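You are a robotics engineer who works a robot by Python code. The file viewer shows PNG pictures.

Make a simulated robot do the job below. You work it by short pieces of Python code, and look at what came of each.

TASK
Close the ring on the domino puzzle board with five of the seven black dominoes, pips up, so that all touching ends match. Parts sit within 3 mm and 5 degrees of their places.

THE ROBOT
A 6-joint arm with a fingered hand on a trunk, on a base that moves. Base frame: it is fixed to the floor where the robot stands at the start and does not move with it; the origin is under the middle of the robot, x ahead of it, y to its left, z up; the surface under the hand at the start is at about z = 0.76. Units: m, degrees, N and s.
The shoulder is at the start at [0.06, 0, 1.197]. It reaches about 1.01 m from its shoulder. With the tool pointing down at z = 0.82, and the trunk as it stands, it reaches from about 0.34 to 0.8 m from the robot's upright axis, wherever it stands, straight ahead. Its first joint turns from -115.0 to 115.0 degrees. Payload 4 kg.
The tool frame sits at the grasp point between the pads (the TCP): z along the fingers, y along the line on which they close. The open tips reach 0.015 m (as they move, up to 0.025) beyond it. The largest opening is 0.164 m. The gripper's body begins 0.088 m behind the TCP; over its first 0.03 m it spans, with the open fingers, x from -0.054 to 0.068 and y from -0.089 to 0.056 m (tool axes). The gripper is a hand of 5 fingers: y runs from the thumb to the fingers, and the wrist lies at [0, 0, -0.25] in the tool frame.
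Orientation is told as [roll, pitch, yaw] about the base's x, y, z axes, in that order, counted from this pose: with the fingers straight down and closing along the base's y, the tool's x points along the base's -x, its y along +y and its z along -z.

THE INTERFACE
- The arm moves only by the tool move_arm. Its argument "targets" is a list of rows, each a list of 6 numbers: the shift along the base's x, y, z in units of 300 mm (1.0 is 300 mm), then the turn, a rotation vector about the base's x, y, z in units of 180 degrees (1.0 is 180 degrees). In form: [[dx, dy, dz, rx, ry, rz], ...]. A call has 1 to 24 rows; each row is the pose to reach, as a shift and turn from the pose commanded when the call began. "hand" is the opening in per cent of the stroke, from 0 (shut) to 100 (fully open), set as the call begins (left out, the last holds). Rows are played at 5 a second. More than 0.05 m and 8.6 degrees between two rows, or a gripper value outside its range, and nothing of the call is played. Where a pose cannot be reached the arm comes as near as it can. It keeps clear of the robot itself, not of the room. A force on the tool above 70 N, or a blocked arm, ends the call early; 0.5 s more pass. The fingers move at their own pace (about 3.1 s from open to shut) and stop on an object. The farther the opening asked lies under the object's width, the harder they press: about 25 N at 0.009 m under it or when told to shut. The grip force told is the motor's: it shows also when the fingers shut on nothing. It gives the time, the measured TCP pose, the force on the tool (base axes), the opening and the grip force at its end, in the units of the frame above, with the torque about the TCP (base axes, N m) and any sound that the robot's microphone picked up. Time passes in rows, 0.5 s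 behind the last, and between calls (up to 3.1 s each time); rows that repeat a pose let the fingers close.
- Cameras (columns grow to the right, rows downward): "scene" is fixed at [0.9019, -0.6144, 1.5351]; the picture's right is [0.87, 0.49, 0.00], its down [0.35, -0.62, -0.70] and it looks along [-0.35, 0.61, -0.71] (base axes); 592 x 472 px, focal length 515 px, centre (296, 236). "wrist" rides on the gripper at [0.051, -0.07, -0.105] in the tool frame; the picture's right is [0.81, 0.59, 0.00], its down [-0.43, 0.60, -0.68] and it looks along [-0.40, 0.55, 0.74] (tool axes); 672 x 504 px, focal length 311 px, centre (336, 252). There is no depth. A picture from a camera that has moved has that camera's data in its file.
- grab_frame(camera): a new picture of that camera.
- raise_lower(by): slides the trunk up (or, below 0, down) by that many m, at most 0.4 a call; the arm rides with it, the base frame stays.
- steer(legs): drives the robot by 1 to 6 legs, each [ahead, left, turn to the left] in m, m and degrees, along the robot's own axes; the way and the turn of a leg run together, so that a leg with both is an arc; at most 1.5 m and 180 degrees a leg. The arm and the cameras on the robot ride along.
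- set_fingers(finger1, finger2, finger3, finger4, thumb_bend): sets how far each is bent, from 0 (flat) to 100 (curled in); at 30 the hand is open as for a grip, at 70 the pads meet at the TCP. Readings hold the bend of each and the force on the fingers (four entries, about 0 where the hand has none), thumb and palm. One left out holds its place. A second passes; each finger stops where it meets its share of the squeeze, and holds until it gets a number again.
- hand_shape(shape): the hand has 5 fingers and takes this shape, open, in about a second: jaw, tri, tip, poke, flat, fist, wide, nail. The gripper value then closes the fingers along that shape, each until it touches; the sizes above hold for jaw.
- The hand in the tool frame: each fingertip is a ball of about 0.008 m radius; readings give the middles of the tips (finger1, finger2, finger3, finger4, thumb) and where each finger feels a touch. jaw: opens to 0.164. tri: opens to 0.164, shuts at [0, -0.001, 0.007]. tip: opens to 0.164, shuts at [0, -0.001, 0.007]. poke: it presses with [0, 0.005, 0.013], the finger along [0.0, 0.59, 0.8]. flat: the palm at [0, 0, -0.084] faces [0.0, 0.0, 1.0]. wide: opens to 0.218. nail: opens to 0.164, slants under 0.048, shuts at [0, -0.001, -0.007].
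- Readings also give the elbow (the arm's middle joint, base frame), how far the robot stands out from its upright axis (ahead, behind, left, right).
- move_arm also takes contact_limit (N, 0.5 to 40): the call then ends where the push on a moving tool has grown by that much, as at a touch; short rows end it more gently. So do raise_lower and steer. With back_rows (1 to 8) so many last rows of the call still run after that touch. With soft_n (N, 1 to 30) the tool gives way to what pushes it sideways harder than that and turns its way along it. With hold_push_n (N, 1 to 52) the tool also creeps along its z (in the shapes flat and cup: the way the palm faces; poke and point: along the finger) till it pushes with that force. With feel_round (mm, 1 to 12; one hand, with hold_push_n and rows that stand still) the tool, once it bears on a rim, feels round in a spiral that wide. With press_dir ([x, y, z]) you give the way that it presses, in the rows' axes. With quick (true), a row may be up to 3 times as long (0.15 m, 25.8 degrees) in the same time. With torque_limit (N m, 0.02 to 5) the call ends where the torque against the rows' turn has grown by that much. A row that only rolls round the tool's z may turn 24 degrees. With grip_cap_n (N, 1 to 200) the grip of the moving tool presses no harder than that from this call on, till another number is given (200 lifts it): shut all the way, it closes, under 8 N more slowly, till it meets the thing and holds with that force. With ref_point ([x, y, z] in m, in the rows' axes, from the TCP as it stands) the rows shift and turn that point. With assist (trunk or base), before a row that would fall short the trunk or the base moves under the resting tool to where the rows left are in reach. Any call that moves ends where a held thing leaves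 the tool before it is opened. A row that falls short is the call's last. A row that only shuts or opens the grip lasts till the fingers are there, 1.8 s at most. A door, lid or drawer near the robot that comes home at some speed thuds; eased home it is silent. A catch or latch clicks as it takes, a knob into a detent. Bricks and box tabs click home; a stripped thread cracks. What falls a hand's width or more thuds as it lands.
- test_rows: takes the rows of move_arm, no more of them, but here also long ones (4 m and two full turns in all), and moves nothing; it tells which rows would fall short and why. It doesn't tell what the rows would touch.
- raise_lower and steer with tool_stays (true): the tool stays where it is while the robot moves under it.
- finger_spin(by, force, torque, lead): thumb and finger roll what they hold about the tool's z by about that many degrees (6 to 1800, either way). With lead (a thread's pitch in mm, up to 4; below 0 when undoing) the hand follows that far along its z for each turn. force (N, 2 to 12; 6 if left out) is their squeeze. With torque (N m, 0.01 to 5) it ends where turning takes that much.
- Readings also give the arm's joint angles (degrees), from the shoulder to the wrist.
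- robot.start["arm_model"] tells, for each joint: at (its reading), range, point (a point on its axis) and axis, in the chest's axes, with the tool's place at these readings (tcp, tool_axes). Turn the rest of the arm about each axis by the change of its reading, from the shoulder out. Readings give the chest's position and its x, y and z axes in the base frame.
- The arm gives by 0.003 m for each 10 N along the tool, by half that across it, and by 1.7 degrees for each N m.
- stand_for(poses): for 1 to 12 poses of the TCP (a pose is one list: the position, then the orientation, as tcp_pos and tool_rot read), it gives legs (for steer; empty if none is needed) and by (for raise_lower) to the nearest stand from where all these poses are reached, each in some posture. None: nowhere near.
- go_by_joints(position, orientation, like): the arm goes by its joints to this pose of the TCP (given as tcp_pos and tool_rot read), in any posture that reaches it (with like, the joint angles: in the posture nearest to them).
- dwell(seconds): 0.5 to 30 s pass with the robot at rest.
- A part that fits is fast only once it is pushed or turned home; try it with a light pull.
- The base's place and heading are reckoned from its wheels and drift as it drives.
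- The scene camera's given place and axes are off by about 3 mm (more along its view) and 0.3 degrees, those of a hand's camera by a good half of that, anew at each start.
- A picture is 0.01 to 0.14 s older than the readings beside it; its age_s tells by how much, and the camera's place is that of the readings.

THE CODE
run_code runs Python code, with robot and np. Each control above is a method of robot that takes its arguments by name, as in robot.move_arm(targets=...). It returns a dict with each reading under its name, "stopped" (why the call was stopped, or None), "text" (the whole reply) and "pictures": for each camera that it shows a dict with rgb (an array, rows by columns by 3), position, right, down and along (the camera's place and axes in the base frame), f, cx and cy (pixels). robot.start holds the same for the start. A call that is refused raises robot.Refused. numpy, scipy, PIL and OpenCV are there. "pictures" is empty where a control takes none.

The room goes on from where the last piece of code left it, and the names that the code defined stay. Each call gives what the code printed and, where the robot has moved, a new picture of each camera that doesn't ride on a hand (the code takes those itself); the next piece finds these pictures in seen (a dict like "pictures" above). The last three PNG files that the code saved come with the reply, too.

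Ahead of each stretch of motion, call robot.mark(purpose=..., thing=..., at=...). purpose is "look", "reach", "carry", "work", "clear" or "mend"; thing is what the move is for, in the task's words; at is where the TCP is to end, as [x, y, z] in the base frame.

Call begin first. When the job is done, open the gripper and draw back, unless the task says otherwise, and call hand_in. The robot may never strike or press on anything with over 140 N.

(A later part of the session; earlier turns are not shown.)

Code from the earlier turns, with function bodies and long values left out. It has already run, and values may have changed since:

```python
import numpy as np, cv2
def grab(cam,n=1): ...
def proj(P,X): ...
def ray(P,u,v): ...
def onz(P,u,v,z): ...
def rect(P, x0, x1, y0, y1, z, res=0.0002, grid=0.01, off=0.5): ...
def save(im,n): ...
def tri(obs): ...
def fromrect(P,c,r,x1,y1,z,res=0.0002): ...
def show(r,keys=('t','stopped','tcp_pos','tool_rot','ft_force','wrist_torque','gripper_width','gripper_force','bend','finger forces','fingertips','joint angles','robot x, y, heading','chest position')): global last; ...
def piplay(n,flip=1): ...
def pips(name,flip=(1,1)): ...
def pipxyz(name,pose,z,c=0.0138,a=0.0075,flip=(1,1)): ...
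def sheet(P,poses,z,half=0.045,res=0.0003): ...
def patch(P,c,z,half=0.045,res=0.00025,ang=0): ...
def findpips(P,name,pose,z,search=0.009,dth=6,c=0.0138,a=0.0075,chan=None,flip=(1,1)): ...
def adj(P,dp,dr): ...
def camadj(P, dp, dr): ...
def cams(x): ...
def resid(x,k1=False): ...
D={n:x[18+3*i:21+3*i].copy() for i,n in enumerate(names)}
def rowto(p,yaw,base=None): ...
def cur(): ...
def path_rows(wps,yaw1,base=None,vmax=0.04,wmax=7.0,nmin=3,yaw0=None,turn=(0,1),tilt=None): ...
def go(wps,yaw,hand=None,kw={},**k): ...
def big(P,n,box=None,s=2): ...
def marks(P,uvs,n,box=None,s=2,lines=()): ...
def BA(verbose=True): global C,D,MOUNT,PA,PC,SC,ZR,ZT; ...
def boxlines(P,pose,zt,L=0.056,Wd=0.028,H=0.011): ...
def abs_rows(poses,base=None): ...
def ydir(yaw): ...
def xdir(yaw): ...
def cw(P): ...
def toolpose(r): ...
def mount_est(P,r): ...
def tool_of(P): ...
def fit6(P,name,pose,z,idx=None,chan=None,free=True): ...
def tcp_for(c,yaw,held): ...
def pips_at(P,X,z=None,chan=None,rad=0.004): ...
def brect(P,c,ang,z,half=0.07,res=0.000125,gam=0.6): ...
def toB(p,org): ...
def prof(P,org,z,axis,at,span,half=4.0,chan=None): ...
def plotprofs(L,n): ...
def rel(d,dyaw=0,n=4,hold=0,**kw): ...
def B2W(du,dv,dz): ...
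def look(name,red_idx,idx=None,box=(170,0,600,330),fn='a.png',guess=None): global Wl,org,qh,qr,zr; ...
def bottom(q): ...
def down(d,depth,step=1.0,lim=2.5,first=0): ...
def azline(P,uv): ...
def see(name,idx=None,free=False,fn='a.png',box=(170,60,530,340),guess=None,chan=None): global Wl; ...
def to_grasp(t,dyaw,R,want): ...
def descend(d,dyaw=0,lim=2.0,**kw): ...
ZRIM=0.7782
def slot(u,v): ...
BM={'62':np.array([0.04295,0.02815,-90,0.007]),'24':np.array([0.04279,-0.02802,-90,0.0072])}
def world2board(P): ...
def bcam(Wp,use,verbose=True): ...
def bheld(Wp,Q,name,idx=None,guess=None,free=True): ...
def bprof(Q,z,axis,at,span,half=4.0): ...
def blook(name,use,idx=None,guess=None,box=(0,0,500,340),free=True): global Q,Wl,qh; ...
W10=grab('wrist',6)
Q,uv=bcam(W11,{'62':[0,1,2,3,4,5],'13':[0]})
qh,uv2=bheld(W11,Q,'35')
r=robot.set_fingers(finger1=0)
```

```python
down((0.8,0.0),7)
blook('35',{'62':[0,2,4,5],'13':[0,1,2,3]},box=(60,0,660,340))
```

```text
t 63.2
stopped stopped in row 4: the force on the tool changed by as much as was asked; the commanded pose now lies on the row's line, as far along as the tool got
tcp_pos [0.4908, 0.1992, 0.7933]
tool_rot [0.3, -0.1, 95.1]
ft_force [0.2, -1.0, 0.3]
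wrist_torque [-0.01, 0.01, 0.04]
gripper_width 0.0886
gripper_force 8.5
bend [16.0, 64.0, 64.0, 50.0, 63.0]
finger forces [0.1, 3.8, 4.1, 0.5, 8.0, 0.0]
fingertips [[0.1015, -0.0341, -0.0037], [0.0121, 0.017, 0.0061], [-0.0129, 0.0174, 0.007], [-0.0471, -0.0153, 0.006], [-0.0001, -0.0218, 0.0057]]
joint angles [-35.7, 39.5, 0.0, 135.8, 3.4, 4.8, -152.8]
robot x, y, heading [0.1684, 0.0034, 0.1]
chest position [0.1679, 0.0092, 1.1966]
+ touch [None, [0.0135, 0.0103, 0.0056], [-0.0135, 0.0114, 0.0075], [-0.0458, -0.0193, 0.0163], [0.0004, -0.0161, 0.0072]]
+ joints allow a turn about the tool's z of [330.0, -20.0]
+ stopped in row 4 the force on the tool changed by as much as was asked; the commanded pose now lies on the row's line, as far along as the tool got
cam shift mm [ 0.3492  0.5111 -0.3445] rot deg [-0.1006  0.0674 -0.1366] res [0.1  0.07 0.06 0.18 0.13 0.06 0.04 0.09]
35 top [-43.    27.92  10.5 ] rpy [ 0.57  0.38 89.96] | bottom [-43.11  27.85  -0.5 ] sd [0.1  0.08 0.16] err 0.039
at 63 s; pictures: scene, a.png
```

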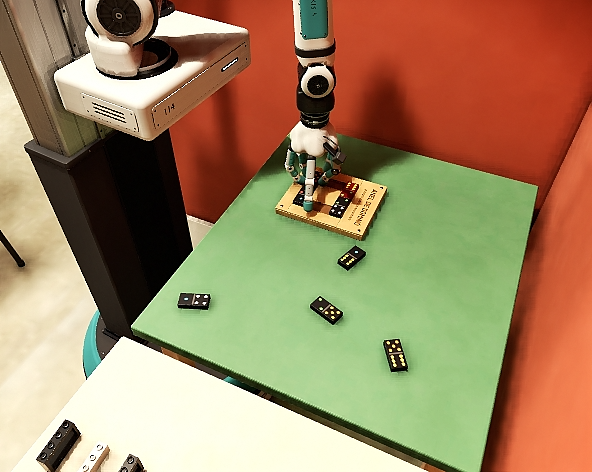

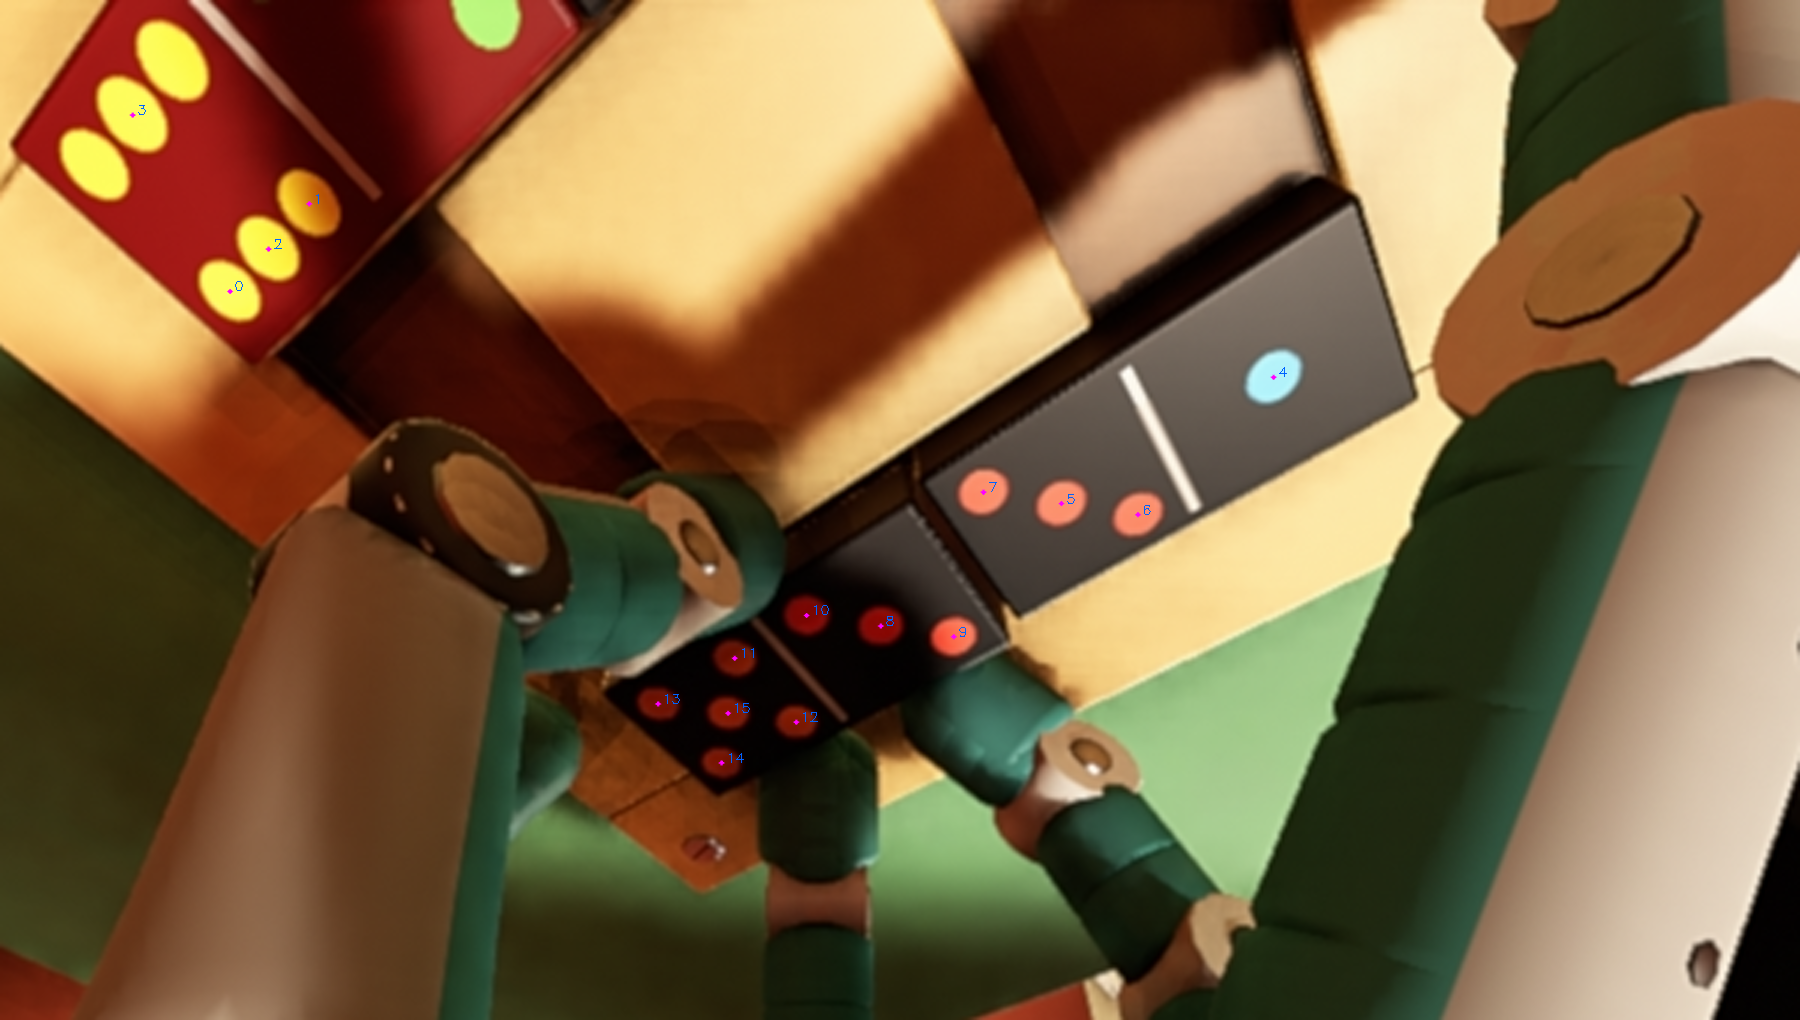

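```python
rel(B2W(0.5,0.1,-0.6),n=1)
blook('35',{'62':[0,1,2,4,5],'13':[0,1,2,3]},box=(60,0,660,340))
```

```text
t 63.8
stopped None
tcp_pos [0.4909, 0.1991, 0.7932]
tool_rot [0.3, -0.1, 95.2]
ft_force [-1.1, 1.0, 3.2]
wrist_torque [0.06, 0.02, -0.01]
gripper_width 0.0949
gripper_force 9.1
bend [10.0, 64.0, 63.0, 50.0, 63.0]
finger forces [0.0, 3.9, 5.1, 0.9, 8.9, 0.0]
fingertips [[0.1081, -0.0357, -0.0078], [0.0121, 0.017, 0.0061], [-0.0129, 0.0174, 0.007], [-0.0476, -0.0154, 0.0062], [-0.0001, -0.0218, 0.0057]]
joint angles [-35.6, 39.5, 0.0, 135.8, 3.3, 4.8, -152.7]
robot x, y, heading [0.1684, 0.0034, 0.1]
chest position [0.1678, 0.0092, 1.1966]
+ touch [None, [0.0137, 0.0112, 0.0065], [-0.0122, 0.0122, 0.0086], [-0.0472, -0.0195, 0.016], [-0.0002, -0.0172, 0.0085]]
+ joints allow a turn about the tool's z of [330.0, -20.0]
cam shift mm [ 0.0887  0.5809 -0.3787] rot deg [-0.0829  0.0417 -0.1662] res [0.09 0.09 0.13 0.1  0.1  0.17 0.07 0.04 0.13]
35 top [-42.95  27.9   10.39] rpy [ 0.51  0.34 89.95] | bottom [-43.05  27.84  -0.61] sd [0.1  0.08 0.16] err 0.036
at 64 s; pictures: scene, a.png
```

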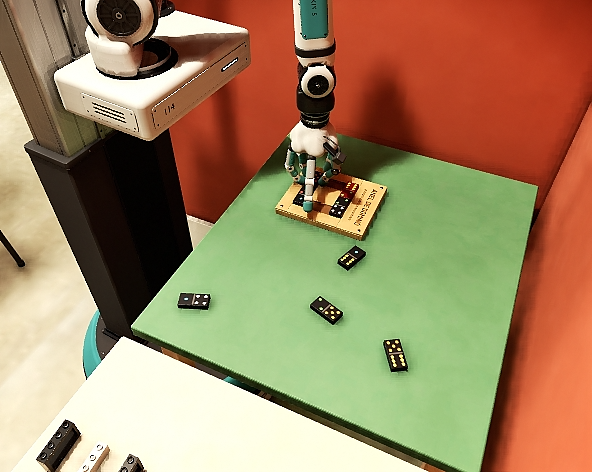

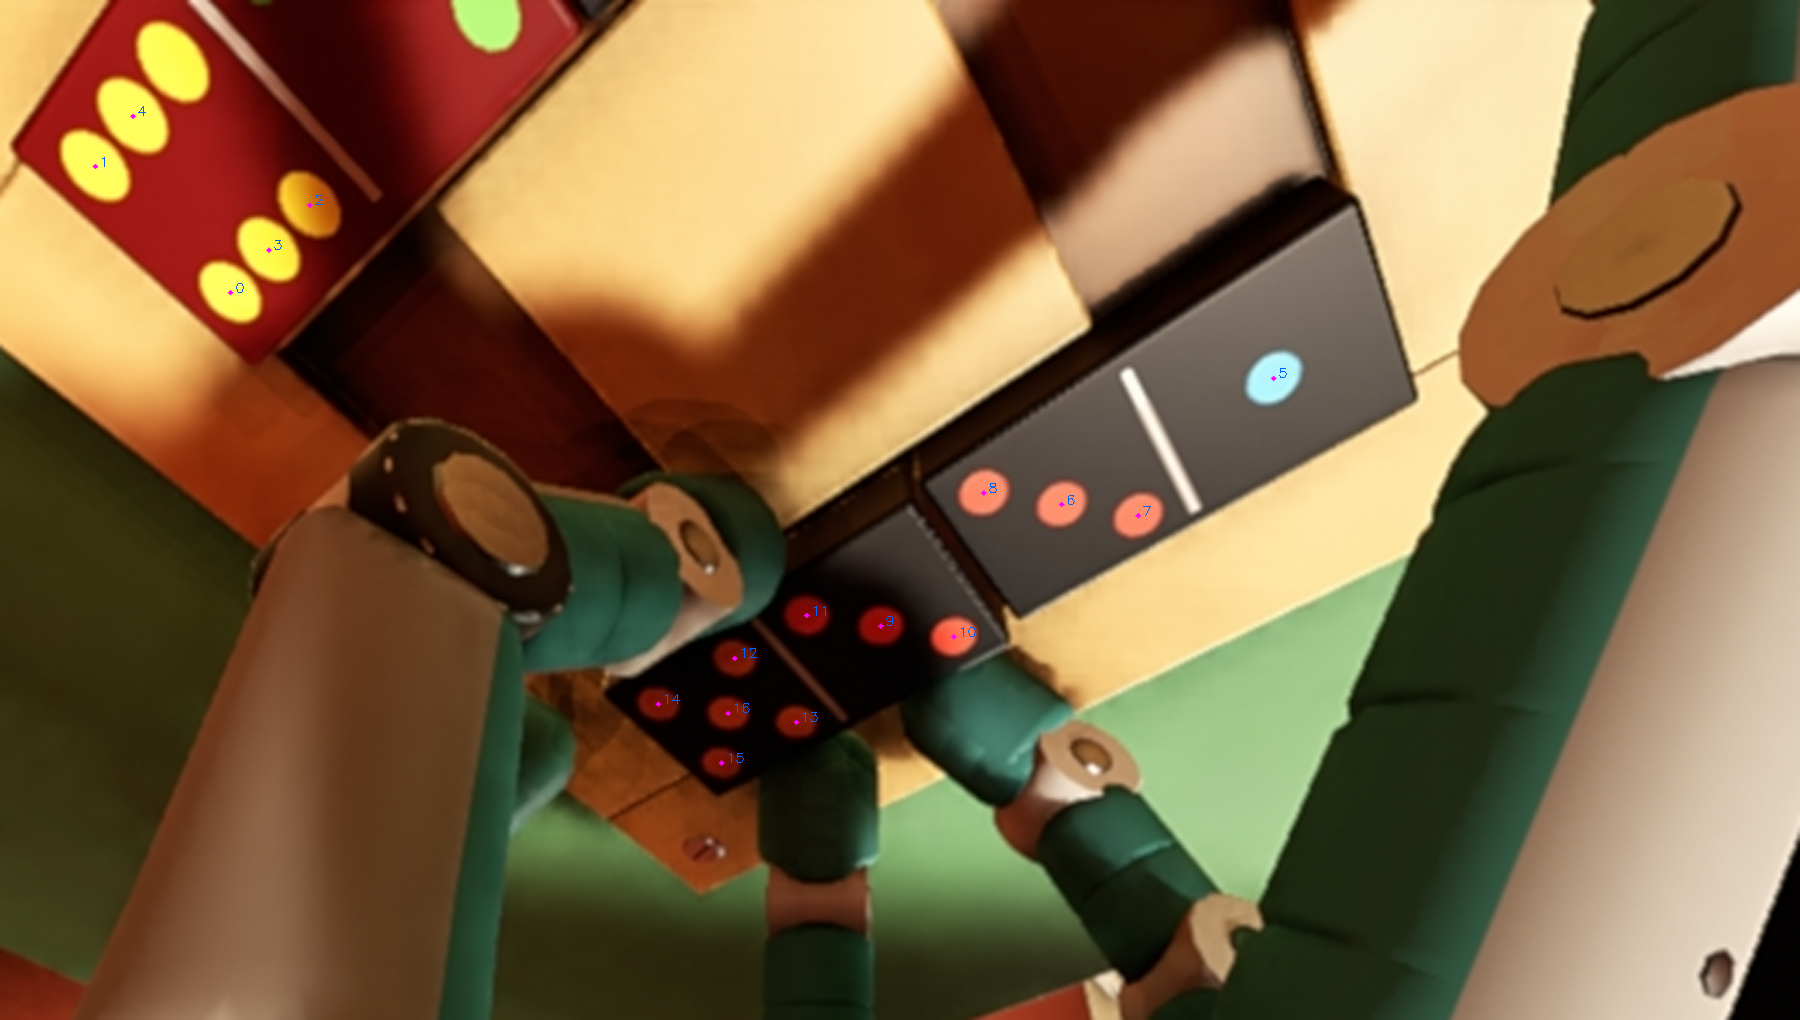

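```python
rel(B2W(0.0,0.0,1.3),n=1)
blook('35',{'62':[0,1,2,4,5],'13':[0,1,2,3]},box=(60,0,660,340))
```

```text
t 64.2
stopped None
tcp_pos [0.4909, 0.1993, 0.7934]
tool_rot [0.3, -0.2, 95.1]
ft_force [0.8, 0.8, 0.0]
wrist_torque [0.01, -0.01, 0.03]
gripper_width 0.095
gripper_force 7.5
bend [10.0, 64.0, 64.0, 50.0, 63.0]
finger forces [0.1, 3.7, 3.9, 0.1, 7.7, 0.0]
fingertips [[0.1081, -0.0357, -0.0078], [0.0121, 0.017, 0.0061], [-0.0129, 0.0174, 0.007], [-0.0476, -0.0154, 0.0062], [-0.0001, -0.0218, 0.0057]]
joint angles [-35.7, 39.5, 0.0, 135.8, 3.5, 4.8, -152.9]
robot x, y, heading [0.1683, 0.0034, 0.1]
chest position [0.1679, 0.0092, 1.1965]
+ touch [None, [0.0121, 0.0104, 0.0056], [-0.0134, 0.0112, 0.007], None, [0.0003, -0.0171, 0.0061]]
+ joints allow a turn about the tool's z of [330.0, -20.0]
cam shift mm [ 0.2834  0.3959 -0.4125] rot deg [-0.0755  0.0308 -0.1372] res [0.08 0.09 0.11 0.11 0.09 0.15 0.08 0.03 0.14]
35 top [-42.77  27.94  10.62] rpy [ 0.54  0.35 89.95] | bottom [-42.88  27.87  -0.38] sd [0.1  0.08 0.16] err 0.035
at 64 s; pictures: scene, a.png
```

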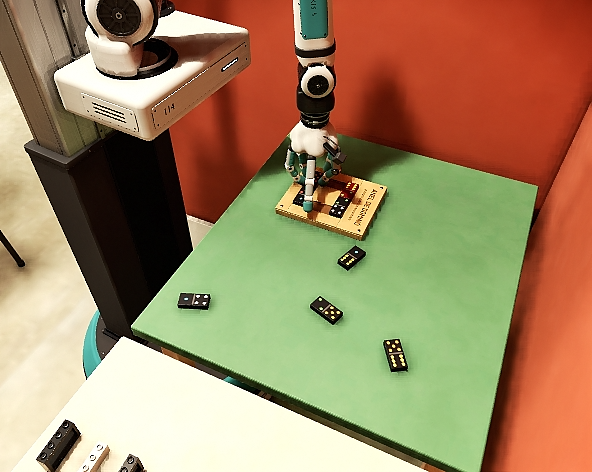

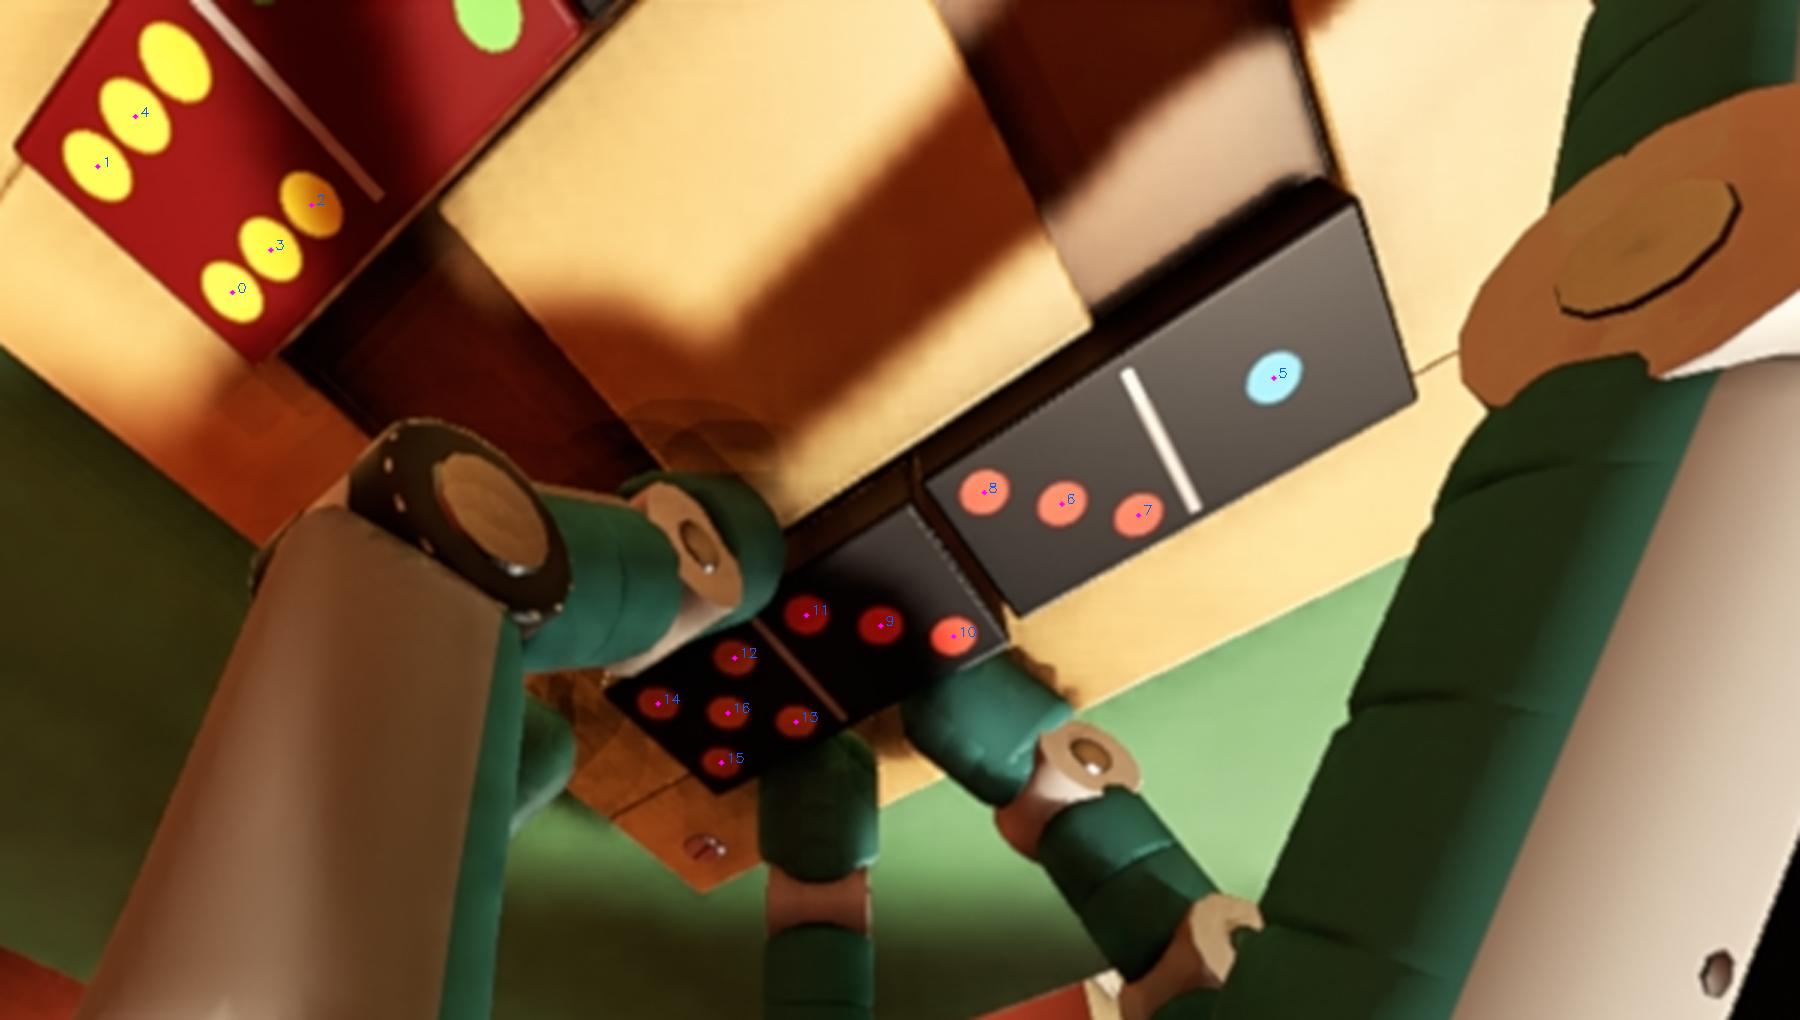

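```python
robot.mark(purpose='clear',thing='black domino 3-5',at=[0.491,0.199,0.845])
r=robot.set_fingers(finger2=59,finger3=59,thumb_bend=58); show(r)
gq=qh.copy(); gq[2]=0.007
blook('35',{'62':[0,1,2,4,5],'13':[0,1,2,3]},box=(60,0,660,340),guess=gq)
```

```text
t 65.3
stopped None
tcp_pos [0.491, 0.1994, 0.7934]
tool_rot [0.3, -0.2, 95.1]
ft_force [0.4, 0.9, 0.5]
wrist_torque [-0.01, -0.02, -0.01]
gripper_width 0.0962
gripper_force 0.1
bend [8.0, 60.0, 60.0, 50.0, 57.0]
finger forces [0.0, 0.0, 0.0, 0.0, 0.0, 0.0]
fingertips [[0.1096, -0.0367, -0.0104], [0.0169, 0.0247, 0.0057], [-0.017, 0.024, 0.0056], [-0.0466, -0.0147, 0.0062], [-0.0003, -0.0336, 0.0058]]
joint angles [-35.7, 39.5, 0.0, 135.8, 3.2, 4.9, -152.6]
robot x, y, heading [0.1684, 0.0034, 0.1]
chest position [0.168, 0.0092, 1.1966]
+ mean force [0.07, 0.08, -0.04]
cam shift mm [ 0.1878  0.4448 -0.3079] rot deg [-0.0514  0.0075 -0.1557] res [0.27 0.05 0.08 0.18 0.12 0.17 0.08 0.05 0.15]
35 top [-42.32  28.35   6.86] rpy [ 0.09 -0.   89.75] | bottom [-42.34  28.35  -4.14] sd [0.1  0.08 0.17] err 0.041
at 65 s; pictures: scene, a.png
```

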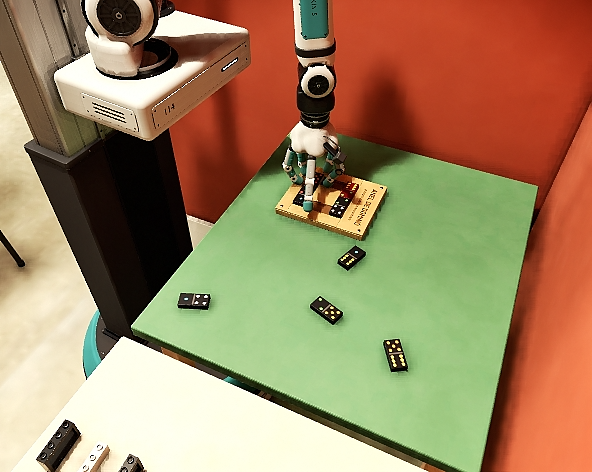

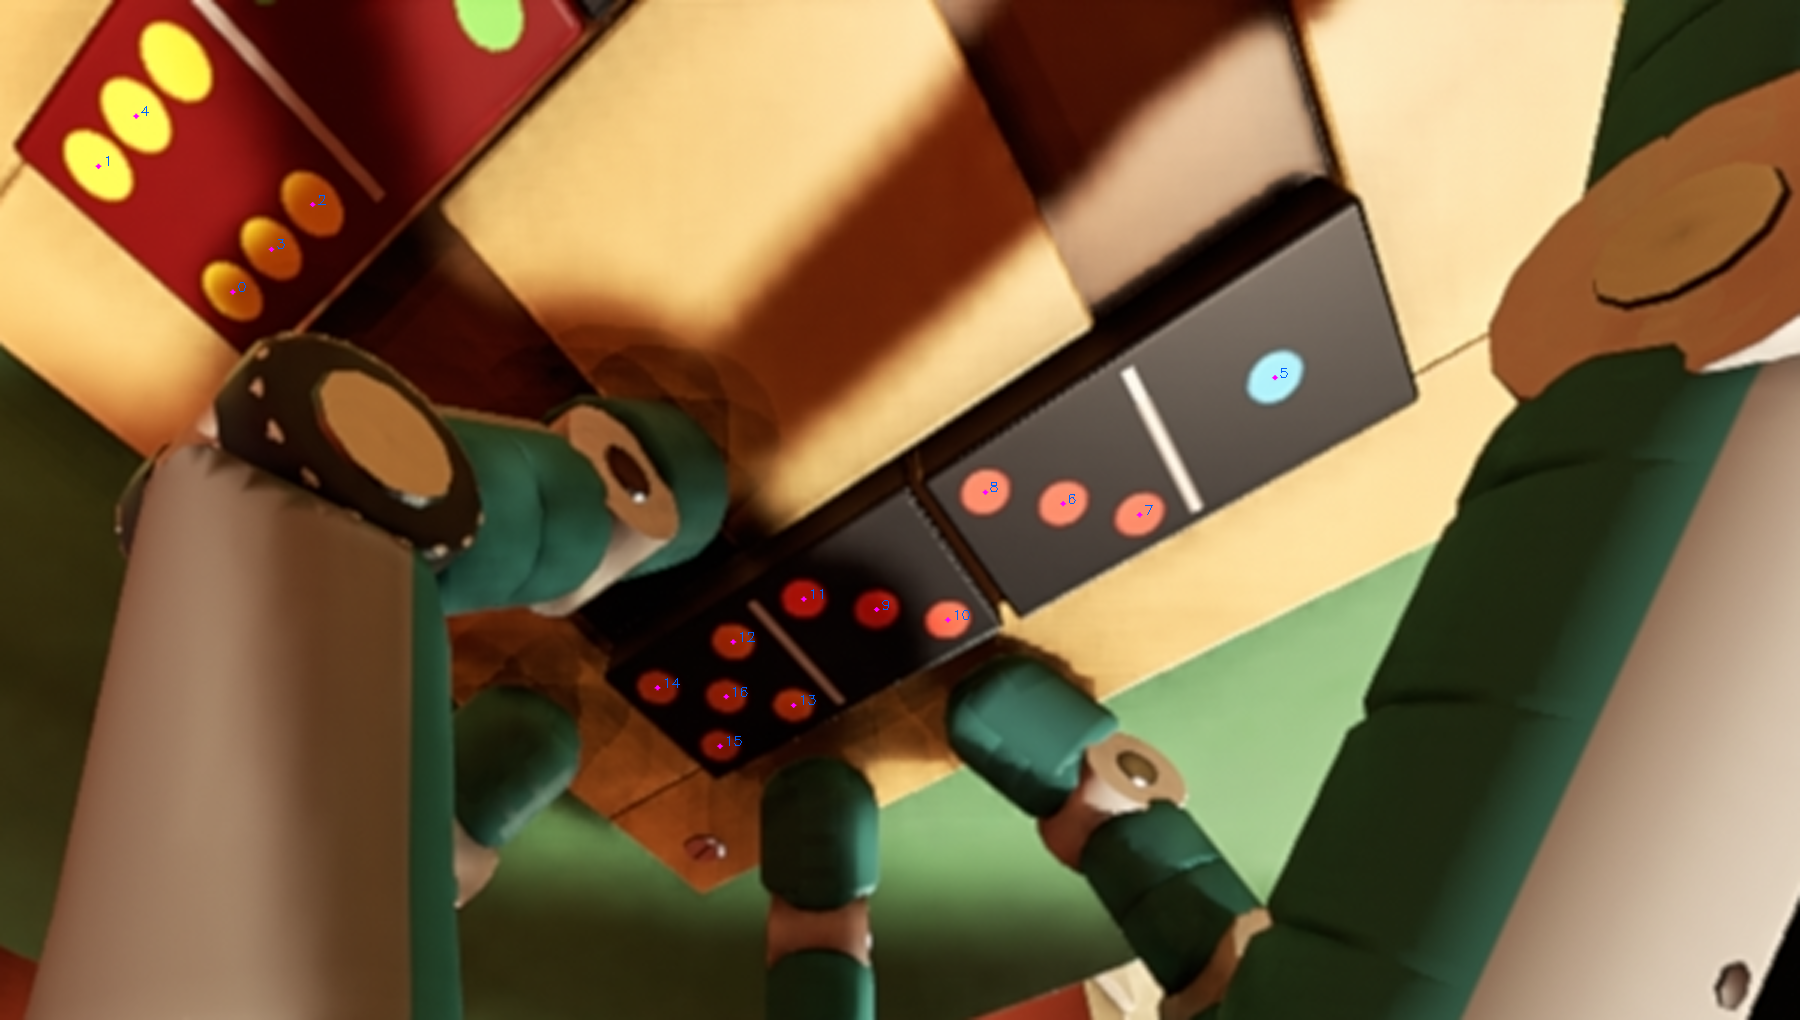

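```python
BM['35']=np.array([-0.04232,0.02835,89.75,0.007])
r=rel([0,0,0.05],n=3)
g=D['41'][:2]+0.0025*ydir(26)
robot.mark(purpose='reach',thing='black domino 1-4',at=[*map(float,g),0.777])
r=robot.hand_shape(shape='tri'); show(r)
W12=grab('wrist',6); big(W12,'b.png')
r=go([[0.545,0.09,0.84],[0.545,-0.08,0.835],[*g,0.825],[*g,0.802]],26,hand=28,vmax=0.036,turn=(0,0.9))
big(grab('wrist',3),'c.png')
```

```text
t 66.3
stopped None
tcp_pos [0.4906, 0.1995, 0.8453]
tool_rot [0.2, -0.2, 95.1]
ft_force [-0.7, 0.1, 0.3]
wrist_torque [0.02, 0.01, -0.03]
gripper_width 0.0962
gripper_force 0.0
bend [8.0, 59.0, 59.0, 50.0, 57.0]
finger forces [0.1, 0.1, 0.1, 0.0, 0.0, 0.1]
fingertips [[0.1096, -0.0367, -0.0104], [0.0178, 0.0254, 0.006], [-0.0172, 0.0243, 0.0066], [-0.0466, -0.0147, 0.0062], [-0.0003, -0.0336, 0.0058]]
joint angles [-35.7, 29.5, 0.0, 139.0, 1.3, 11.5, -150.7]
robot x, y, heading [0.1684, 0.0034, 0.1]
chest position [0.1676, 0.009, 1.1966]
+ joints allow a turn about the tool's z of [320.0, -20.0]
t 67.2
stopped None
tcp_pos [0.4922, 0.1995, 0.8452]
tool_rot [0.3, -0.2, 95.1]
ft_force [-0.2, -0.4, 0.3]
wrist_torque [-0.03, -0.01, 0.0]
gripper_width 0.1555
gripper_force 0.1
bend [0.0, 31.0, 32.0, 11.0, 32.0]
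finger forces [0.0, 0.0, 0.1, 0.1, 0.0, 0.0]
fingertips [[0.1129, -0.0358, -0.0107], [0.0518, 0.0711, 0.0079], [-0.0497, 0.0689, 0.0092], [-0.1084, -0.035, -0.006], [-0.0003, -0.0874, 0.0075]]
joint angles [-35.7, 29.7, 0.0, 138.9, 1.4, 11.5, -150.8]
robot x, y, heading [0.1684, 0.0034, 0.1]
chest position [0.1678, 0.0091, 1.1966]
rows 16
t 71.7
stopped None
tcp_pos [0.4536, -0.1961, 0.8021]
tool_rot [-0.1, 0.1, 26.1]
ft_force [0.5, 0.6, -0.2]
wrist_torque [-0.01, 0.0, 0.02]
gripper_width 0.0473
gripper_force 0.0
bend [0.0, 59.0, 59.0, 11.0, 58.0]
finger forces [0.1, 0.0, 0.0, 0.0, 0.1, 0.0]
fingertips [[0.1115, -0.0368, -0.0091], [0.0182, 0.0249, 0.0059], [-0.0178, 0.0244, 0.0065], [-0.1056, -0.0346, -0.0053], [0.0001, -0.0312, 0.0057]]
joint angles [41.8, 37.3, 0.0, 140.0, -0.1, 2.5, -157.7]
robot x, y, heading [0.1684, 0.0034, 0.1]
chest position [0.168, 0.0065, 1.1964]
+ joints allow a turn about the tool's z of [340.0, -30.0]
at 72 s; pictures: scene, b.png, c.png
```

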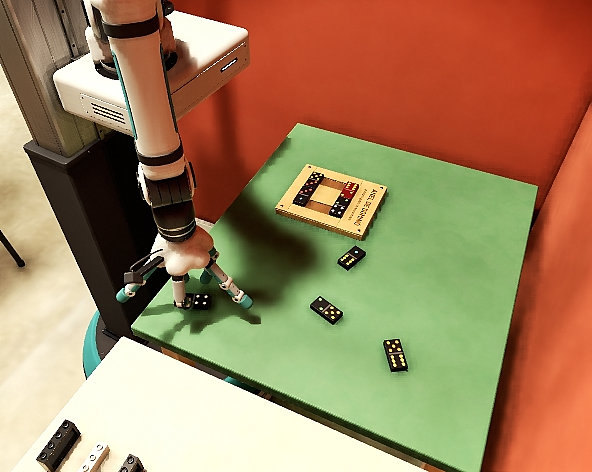

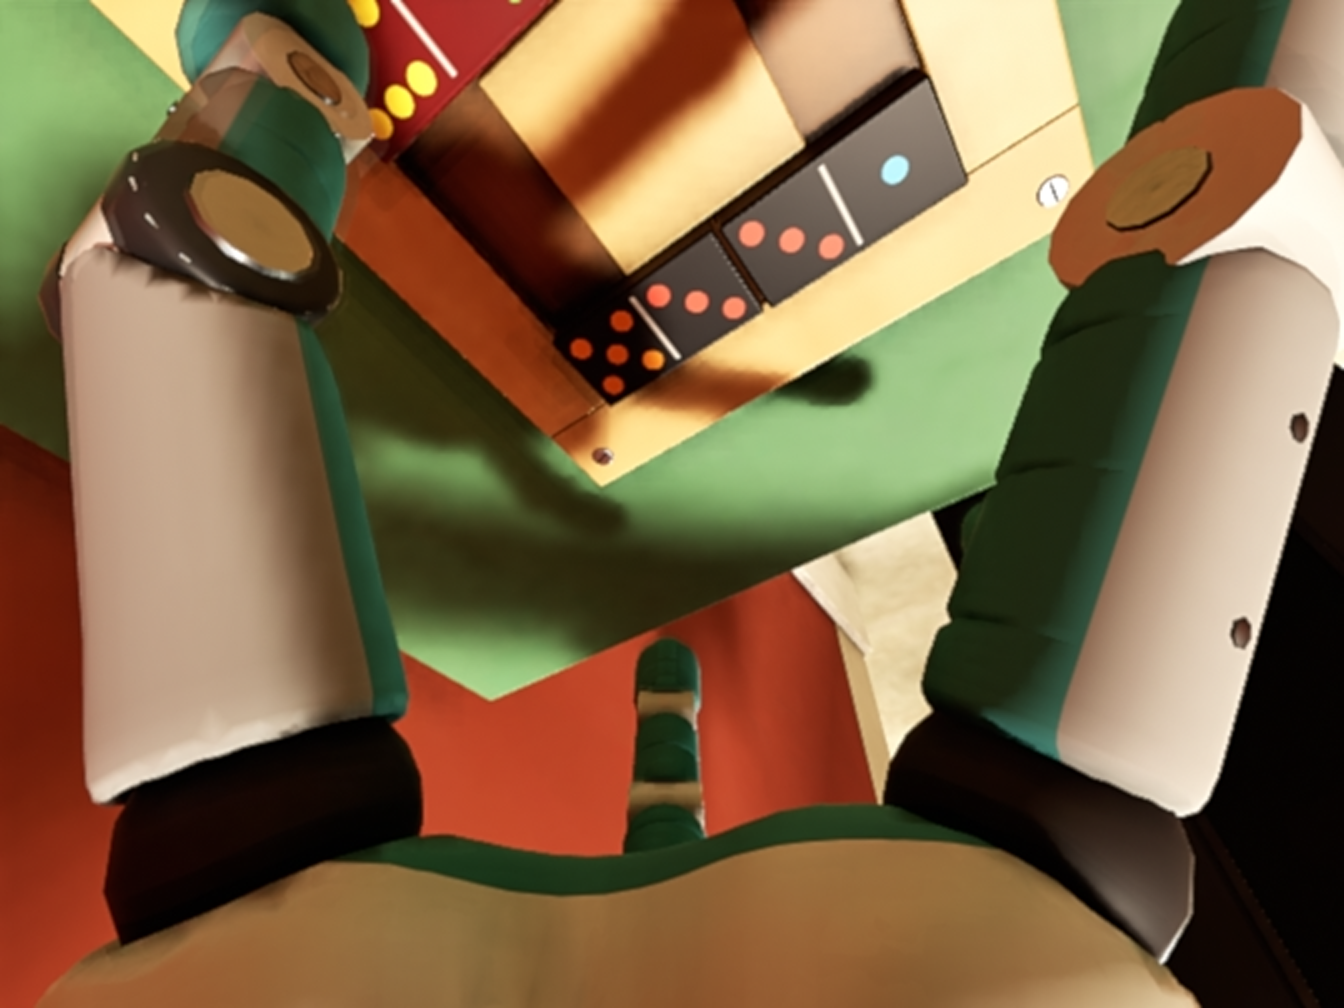

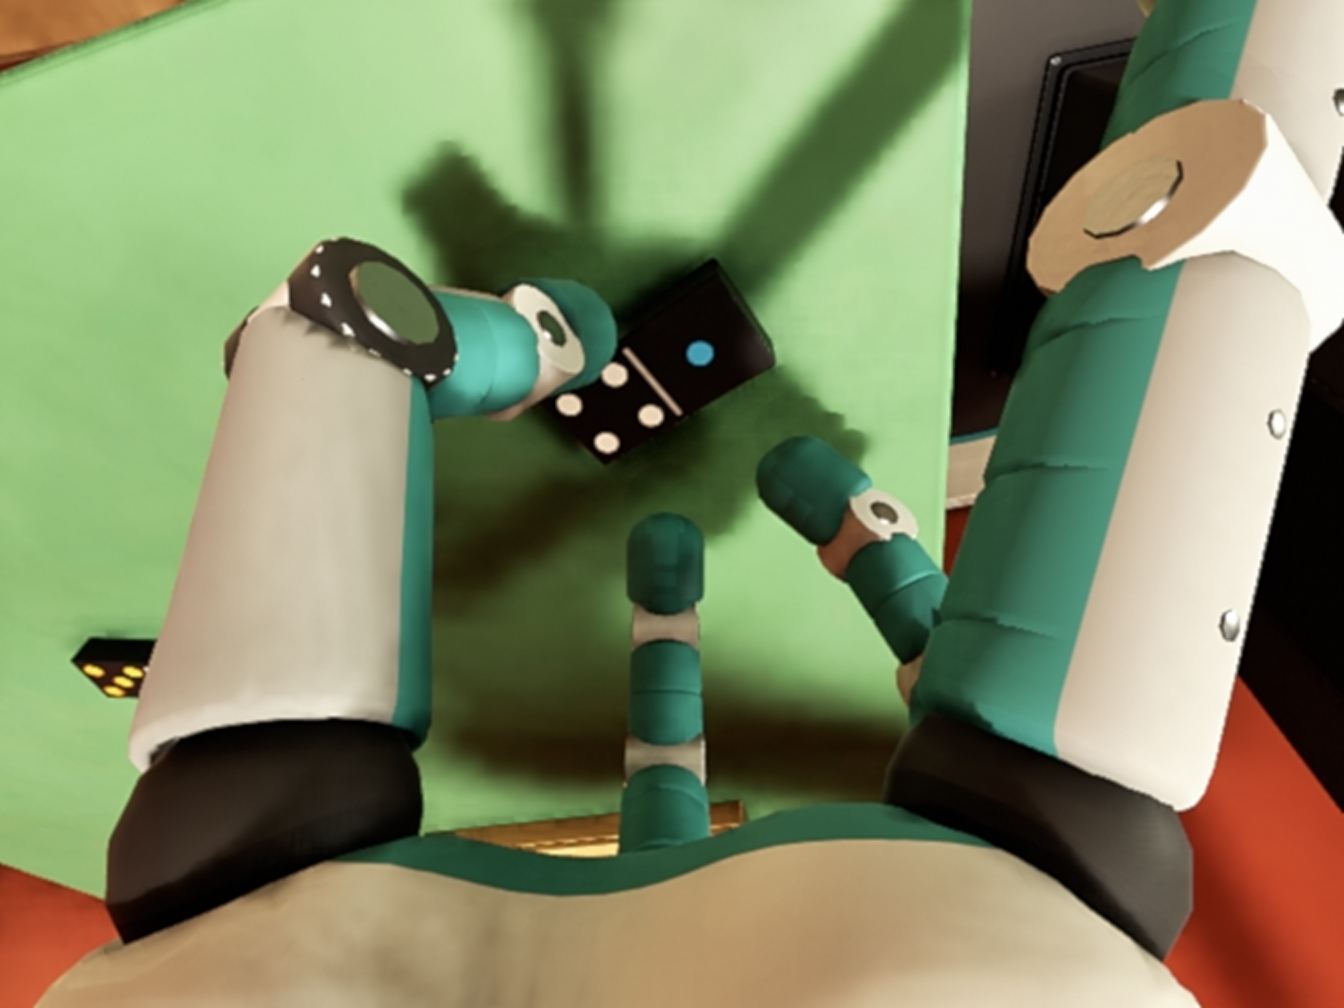

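```python
q,t,dy,R=see('41')
d=to_grasp(t,dy,R,[0,-0.003,0.0053]); print(d)
assert np.abs(d[:2]).max()<0.008
r=descend(d,dy)
q,t,dy,R=see('41',box=(170,100,530,380),idx=[0,1,2,3,4])
```

```text
41 [  0.4567  -0.196    0.7713   0.0003   0.0003 206.0775] sd [0.0476 0.1396 0.2221] err 0.08 | in tool [-0.8086 -3.5842 30.3661] dyaw 0.01
[ 0.0011 -0.0003 -0.0251]
t 73.2
stopped None
tcp_pos [0.4557, -0.1975, 0.776]
tool_rot [-0.1, 0.1, 26.1]
ft_force [-0.1, -0.1, 1.3]
wrist_torque [0.02, -0.01, 0.03]
gripper_width 0.0473
gripper_force 0.1
bend [0.0, 59.0, 59.0, 11.0, 58.0]
finger forces [0.0, 0.0, 0.0, 0.0, 0.1, 0.1]
fingertips [[0.1115, -0.0368, -0.0091], [0.0182, 0.0249, 0.0059], [-0.0178, 0.0244, 0.0065], [-0.1056, -0.0346, -0.0053], [0.0001, -0.0312, 0.0057]]
joint angles [41.8, 42.4, 0.0, 137.7, -0.6, -0.3, -157.2]
robot x, y, heading [0.1684, 0.0034, 0.1]
chest position [0.1681, 0.0064, 1.1964]
+ joints allow a turn about the tool's z of [360.0, -170.0]
41 [  0.4568  -0.1976   0.7718  -0.      -0.0001 206.1037] sd [0.0397 0.1292 0.164 ] err 0.02 | in tool [ 0.671  -1.5573  4.9389] dyaw 0.07
at 73 s; pictures: scene, a.png
```

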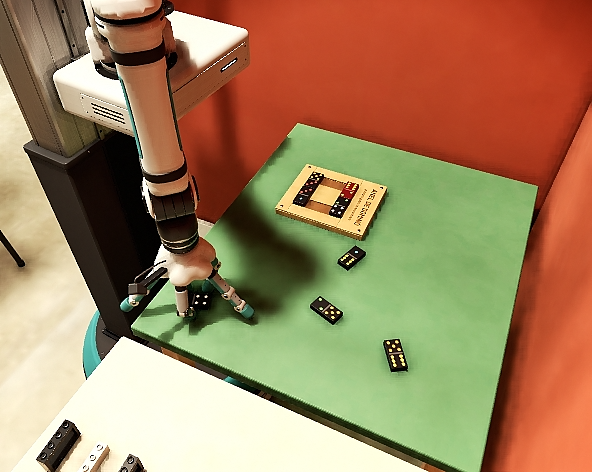

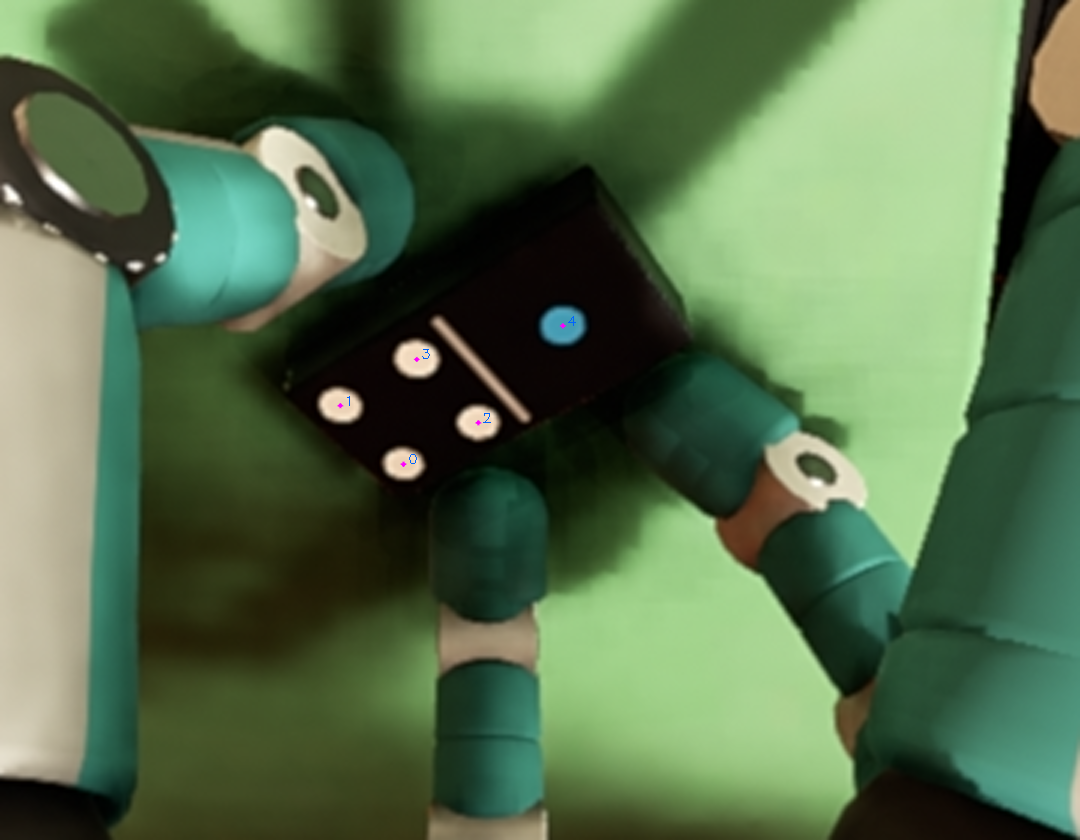

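```python
r=robot.move_arm(targets=[[0,0,0,0,0,0]]*2,hand=0,grip_cap_n=8); show(r)
q,t,dy,R=see('41',box=(170,100,530,380),free=True)
```

```text
t 74.7
stopped None
tcp_pos [0.4556, -0.1974, 0.7761]
tool_rot [-0.1, 0.1, 26.1]
ft_force [0.8, -0.3, -0.4]
wrist_torque [-0.02, 0.02, 0.01]
gripper_width 0.0287
gripper_force 8.1
bend [12.0, 64.0, 64.0, 11.0, 63.0]
finger forces [0.1, 3.9, 2.9, 0.0, 7.0, 0.0]
fingertips [[0.1048, -0.0343, -0.0035], [0.0113, 0.0168, 0.0069], [-0.0133, 0.0179, 0.0062], [-0.1056, -0.0346, -0.0053], [-0.0002, -0.0221, 0.0061]]
joint angles [41.8, 42.4, 0.0, 137.7, -0.6, -0.3, -157.2]
robot x, y, heading [0.1684, 0.0034, 0.1]
chest position [0.1681, 0.0065, 1.1964]
+ mean force [0.09, 0.08, 0.48]
+ touch [None, [0.0111, 0.0114, 0.0071], [-0.0129, 0.0121, 0.0062], None, [-0.0003, -0.0171, 0.0064]]
+ joints allow a turn about the tool's z of [360.0, -170.0]
41 [  0.4576  -0.198    0.7719  -0.0506   0.5639 206.7053] sd [0.0497 0.1963 0.2688] err 0.02 | in tool [ 0.0645 -2.5551  4.9492] dyaw 0.66
at 75 s; pictures: scene, a.png
```

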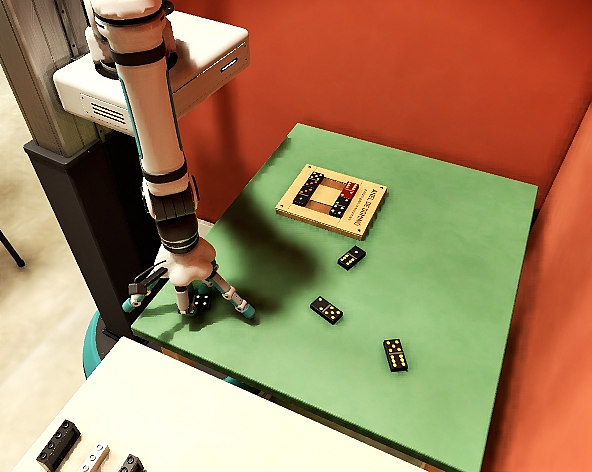

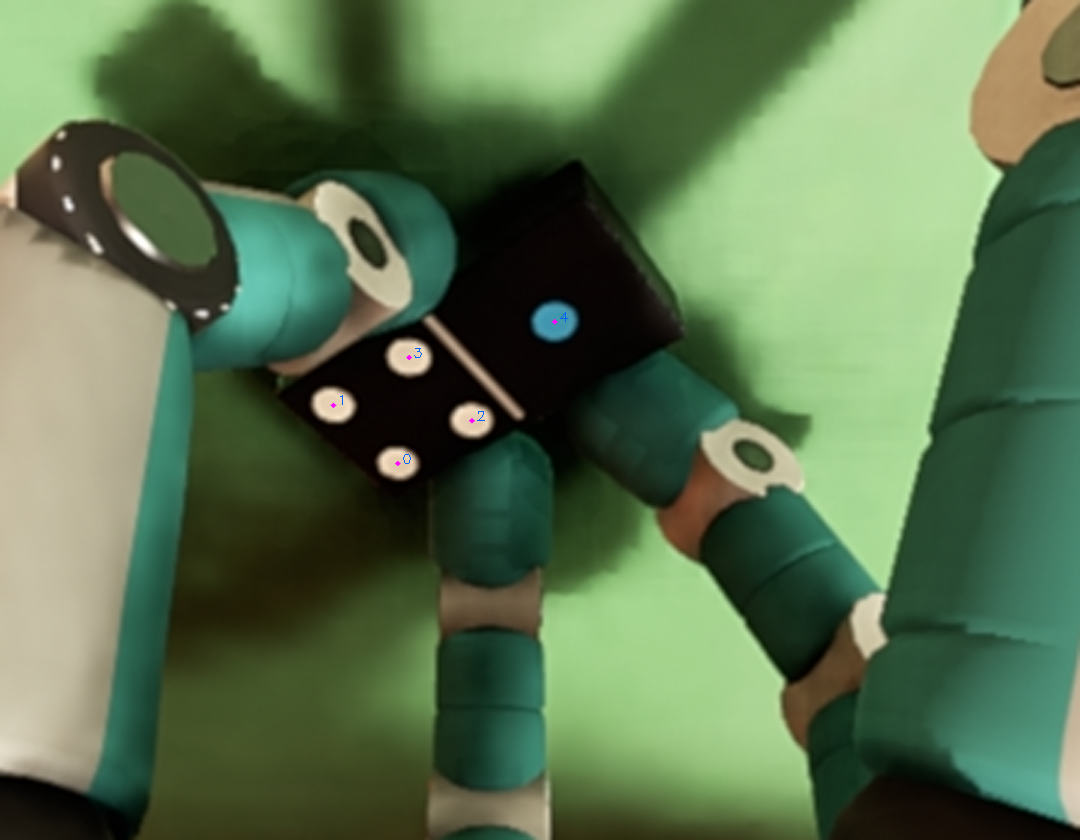

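```python
HELD=t.copy(); HYAW=dy+180
yaw=4.7-dy; g=tcp_for(slot(0.2,-43.0),yaw,HELD); zt=ZRIM-0.001+0.011+HELD[2]
robot.mark(purpose='carry',thing='black domino 1-4',at=[*map(float,g),float(zt)])
p0=cur()['p']
r=go([[p0[0]+0.002,p0[1],0.825],[0.535,-0.085,0.84],[*g,0.84],[*g,zt+0.013]],yaw,vmax=0.036,turn=(0.1,0.85))
W13=grab('wrist',6); big(W13,'a.png')
```

```text
rows 15
t 78.6
stopped None
tcp_pos [0.5423, 0.137, 0.8053]
tool_rot [0.0, -0.2, 3.9]
ft_force [0.0, 0.2, -0.5]
wrist_torque [0.05, 0.03, -0.01]
gripper_width 0.0285
gripper_force 8.1
bend [27.0, 64.0, 64.0, 26.0, 63.0]
finger forces [0.0, 4.8, 4.2, 0.0, 9.1, 0.1]
fingertips [[0.0888, -0.0289, 0.0051], [0.0122, 0.0158, 0.0069], [-0.0129, 0.017, 0.006], [-0.0909, -0.0296, 0.0047], [-0.0005, -0.0229, 0.0068]]
joint angles [-22.2, 37.8, 0.0, 134.7, 0.2, 7.3, -71.9]
robot x, y, heading [0.1684, 0.0034, 0.1]
chest position [0.1675, 0.0086, 1.1969]
+ touch [None, [0.0121, 0.0107, 0.0074], [-0.013, 0.0115, 0.0056], None, [-0.0002, -0.0174, 0.0059]]
+ joints allow a turn about the tool's z of [250.0, -100.0]
at 79 s; pictures: scene, a.png
```

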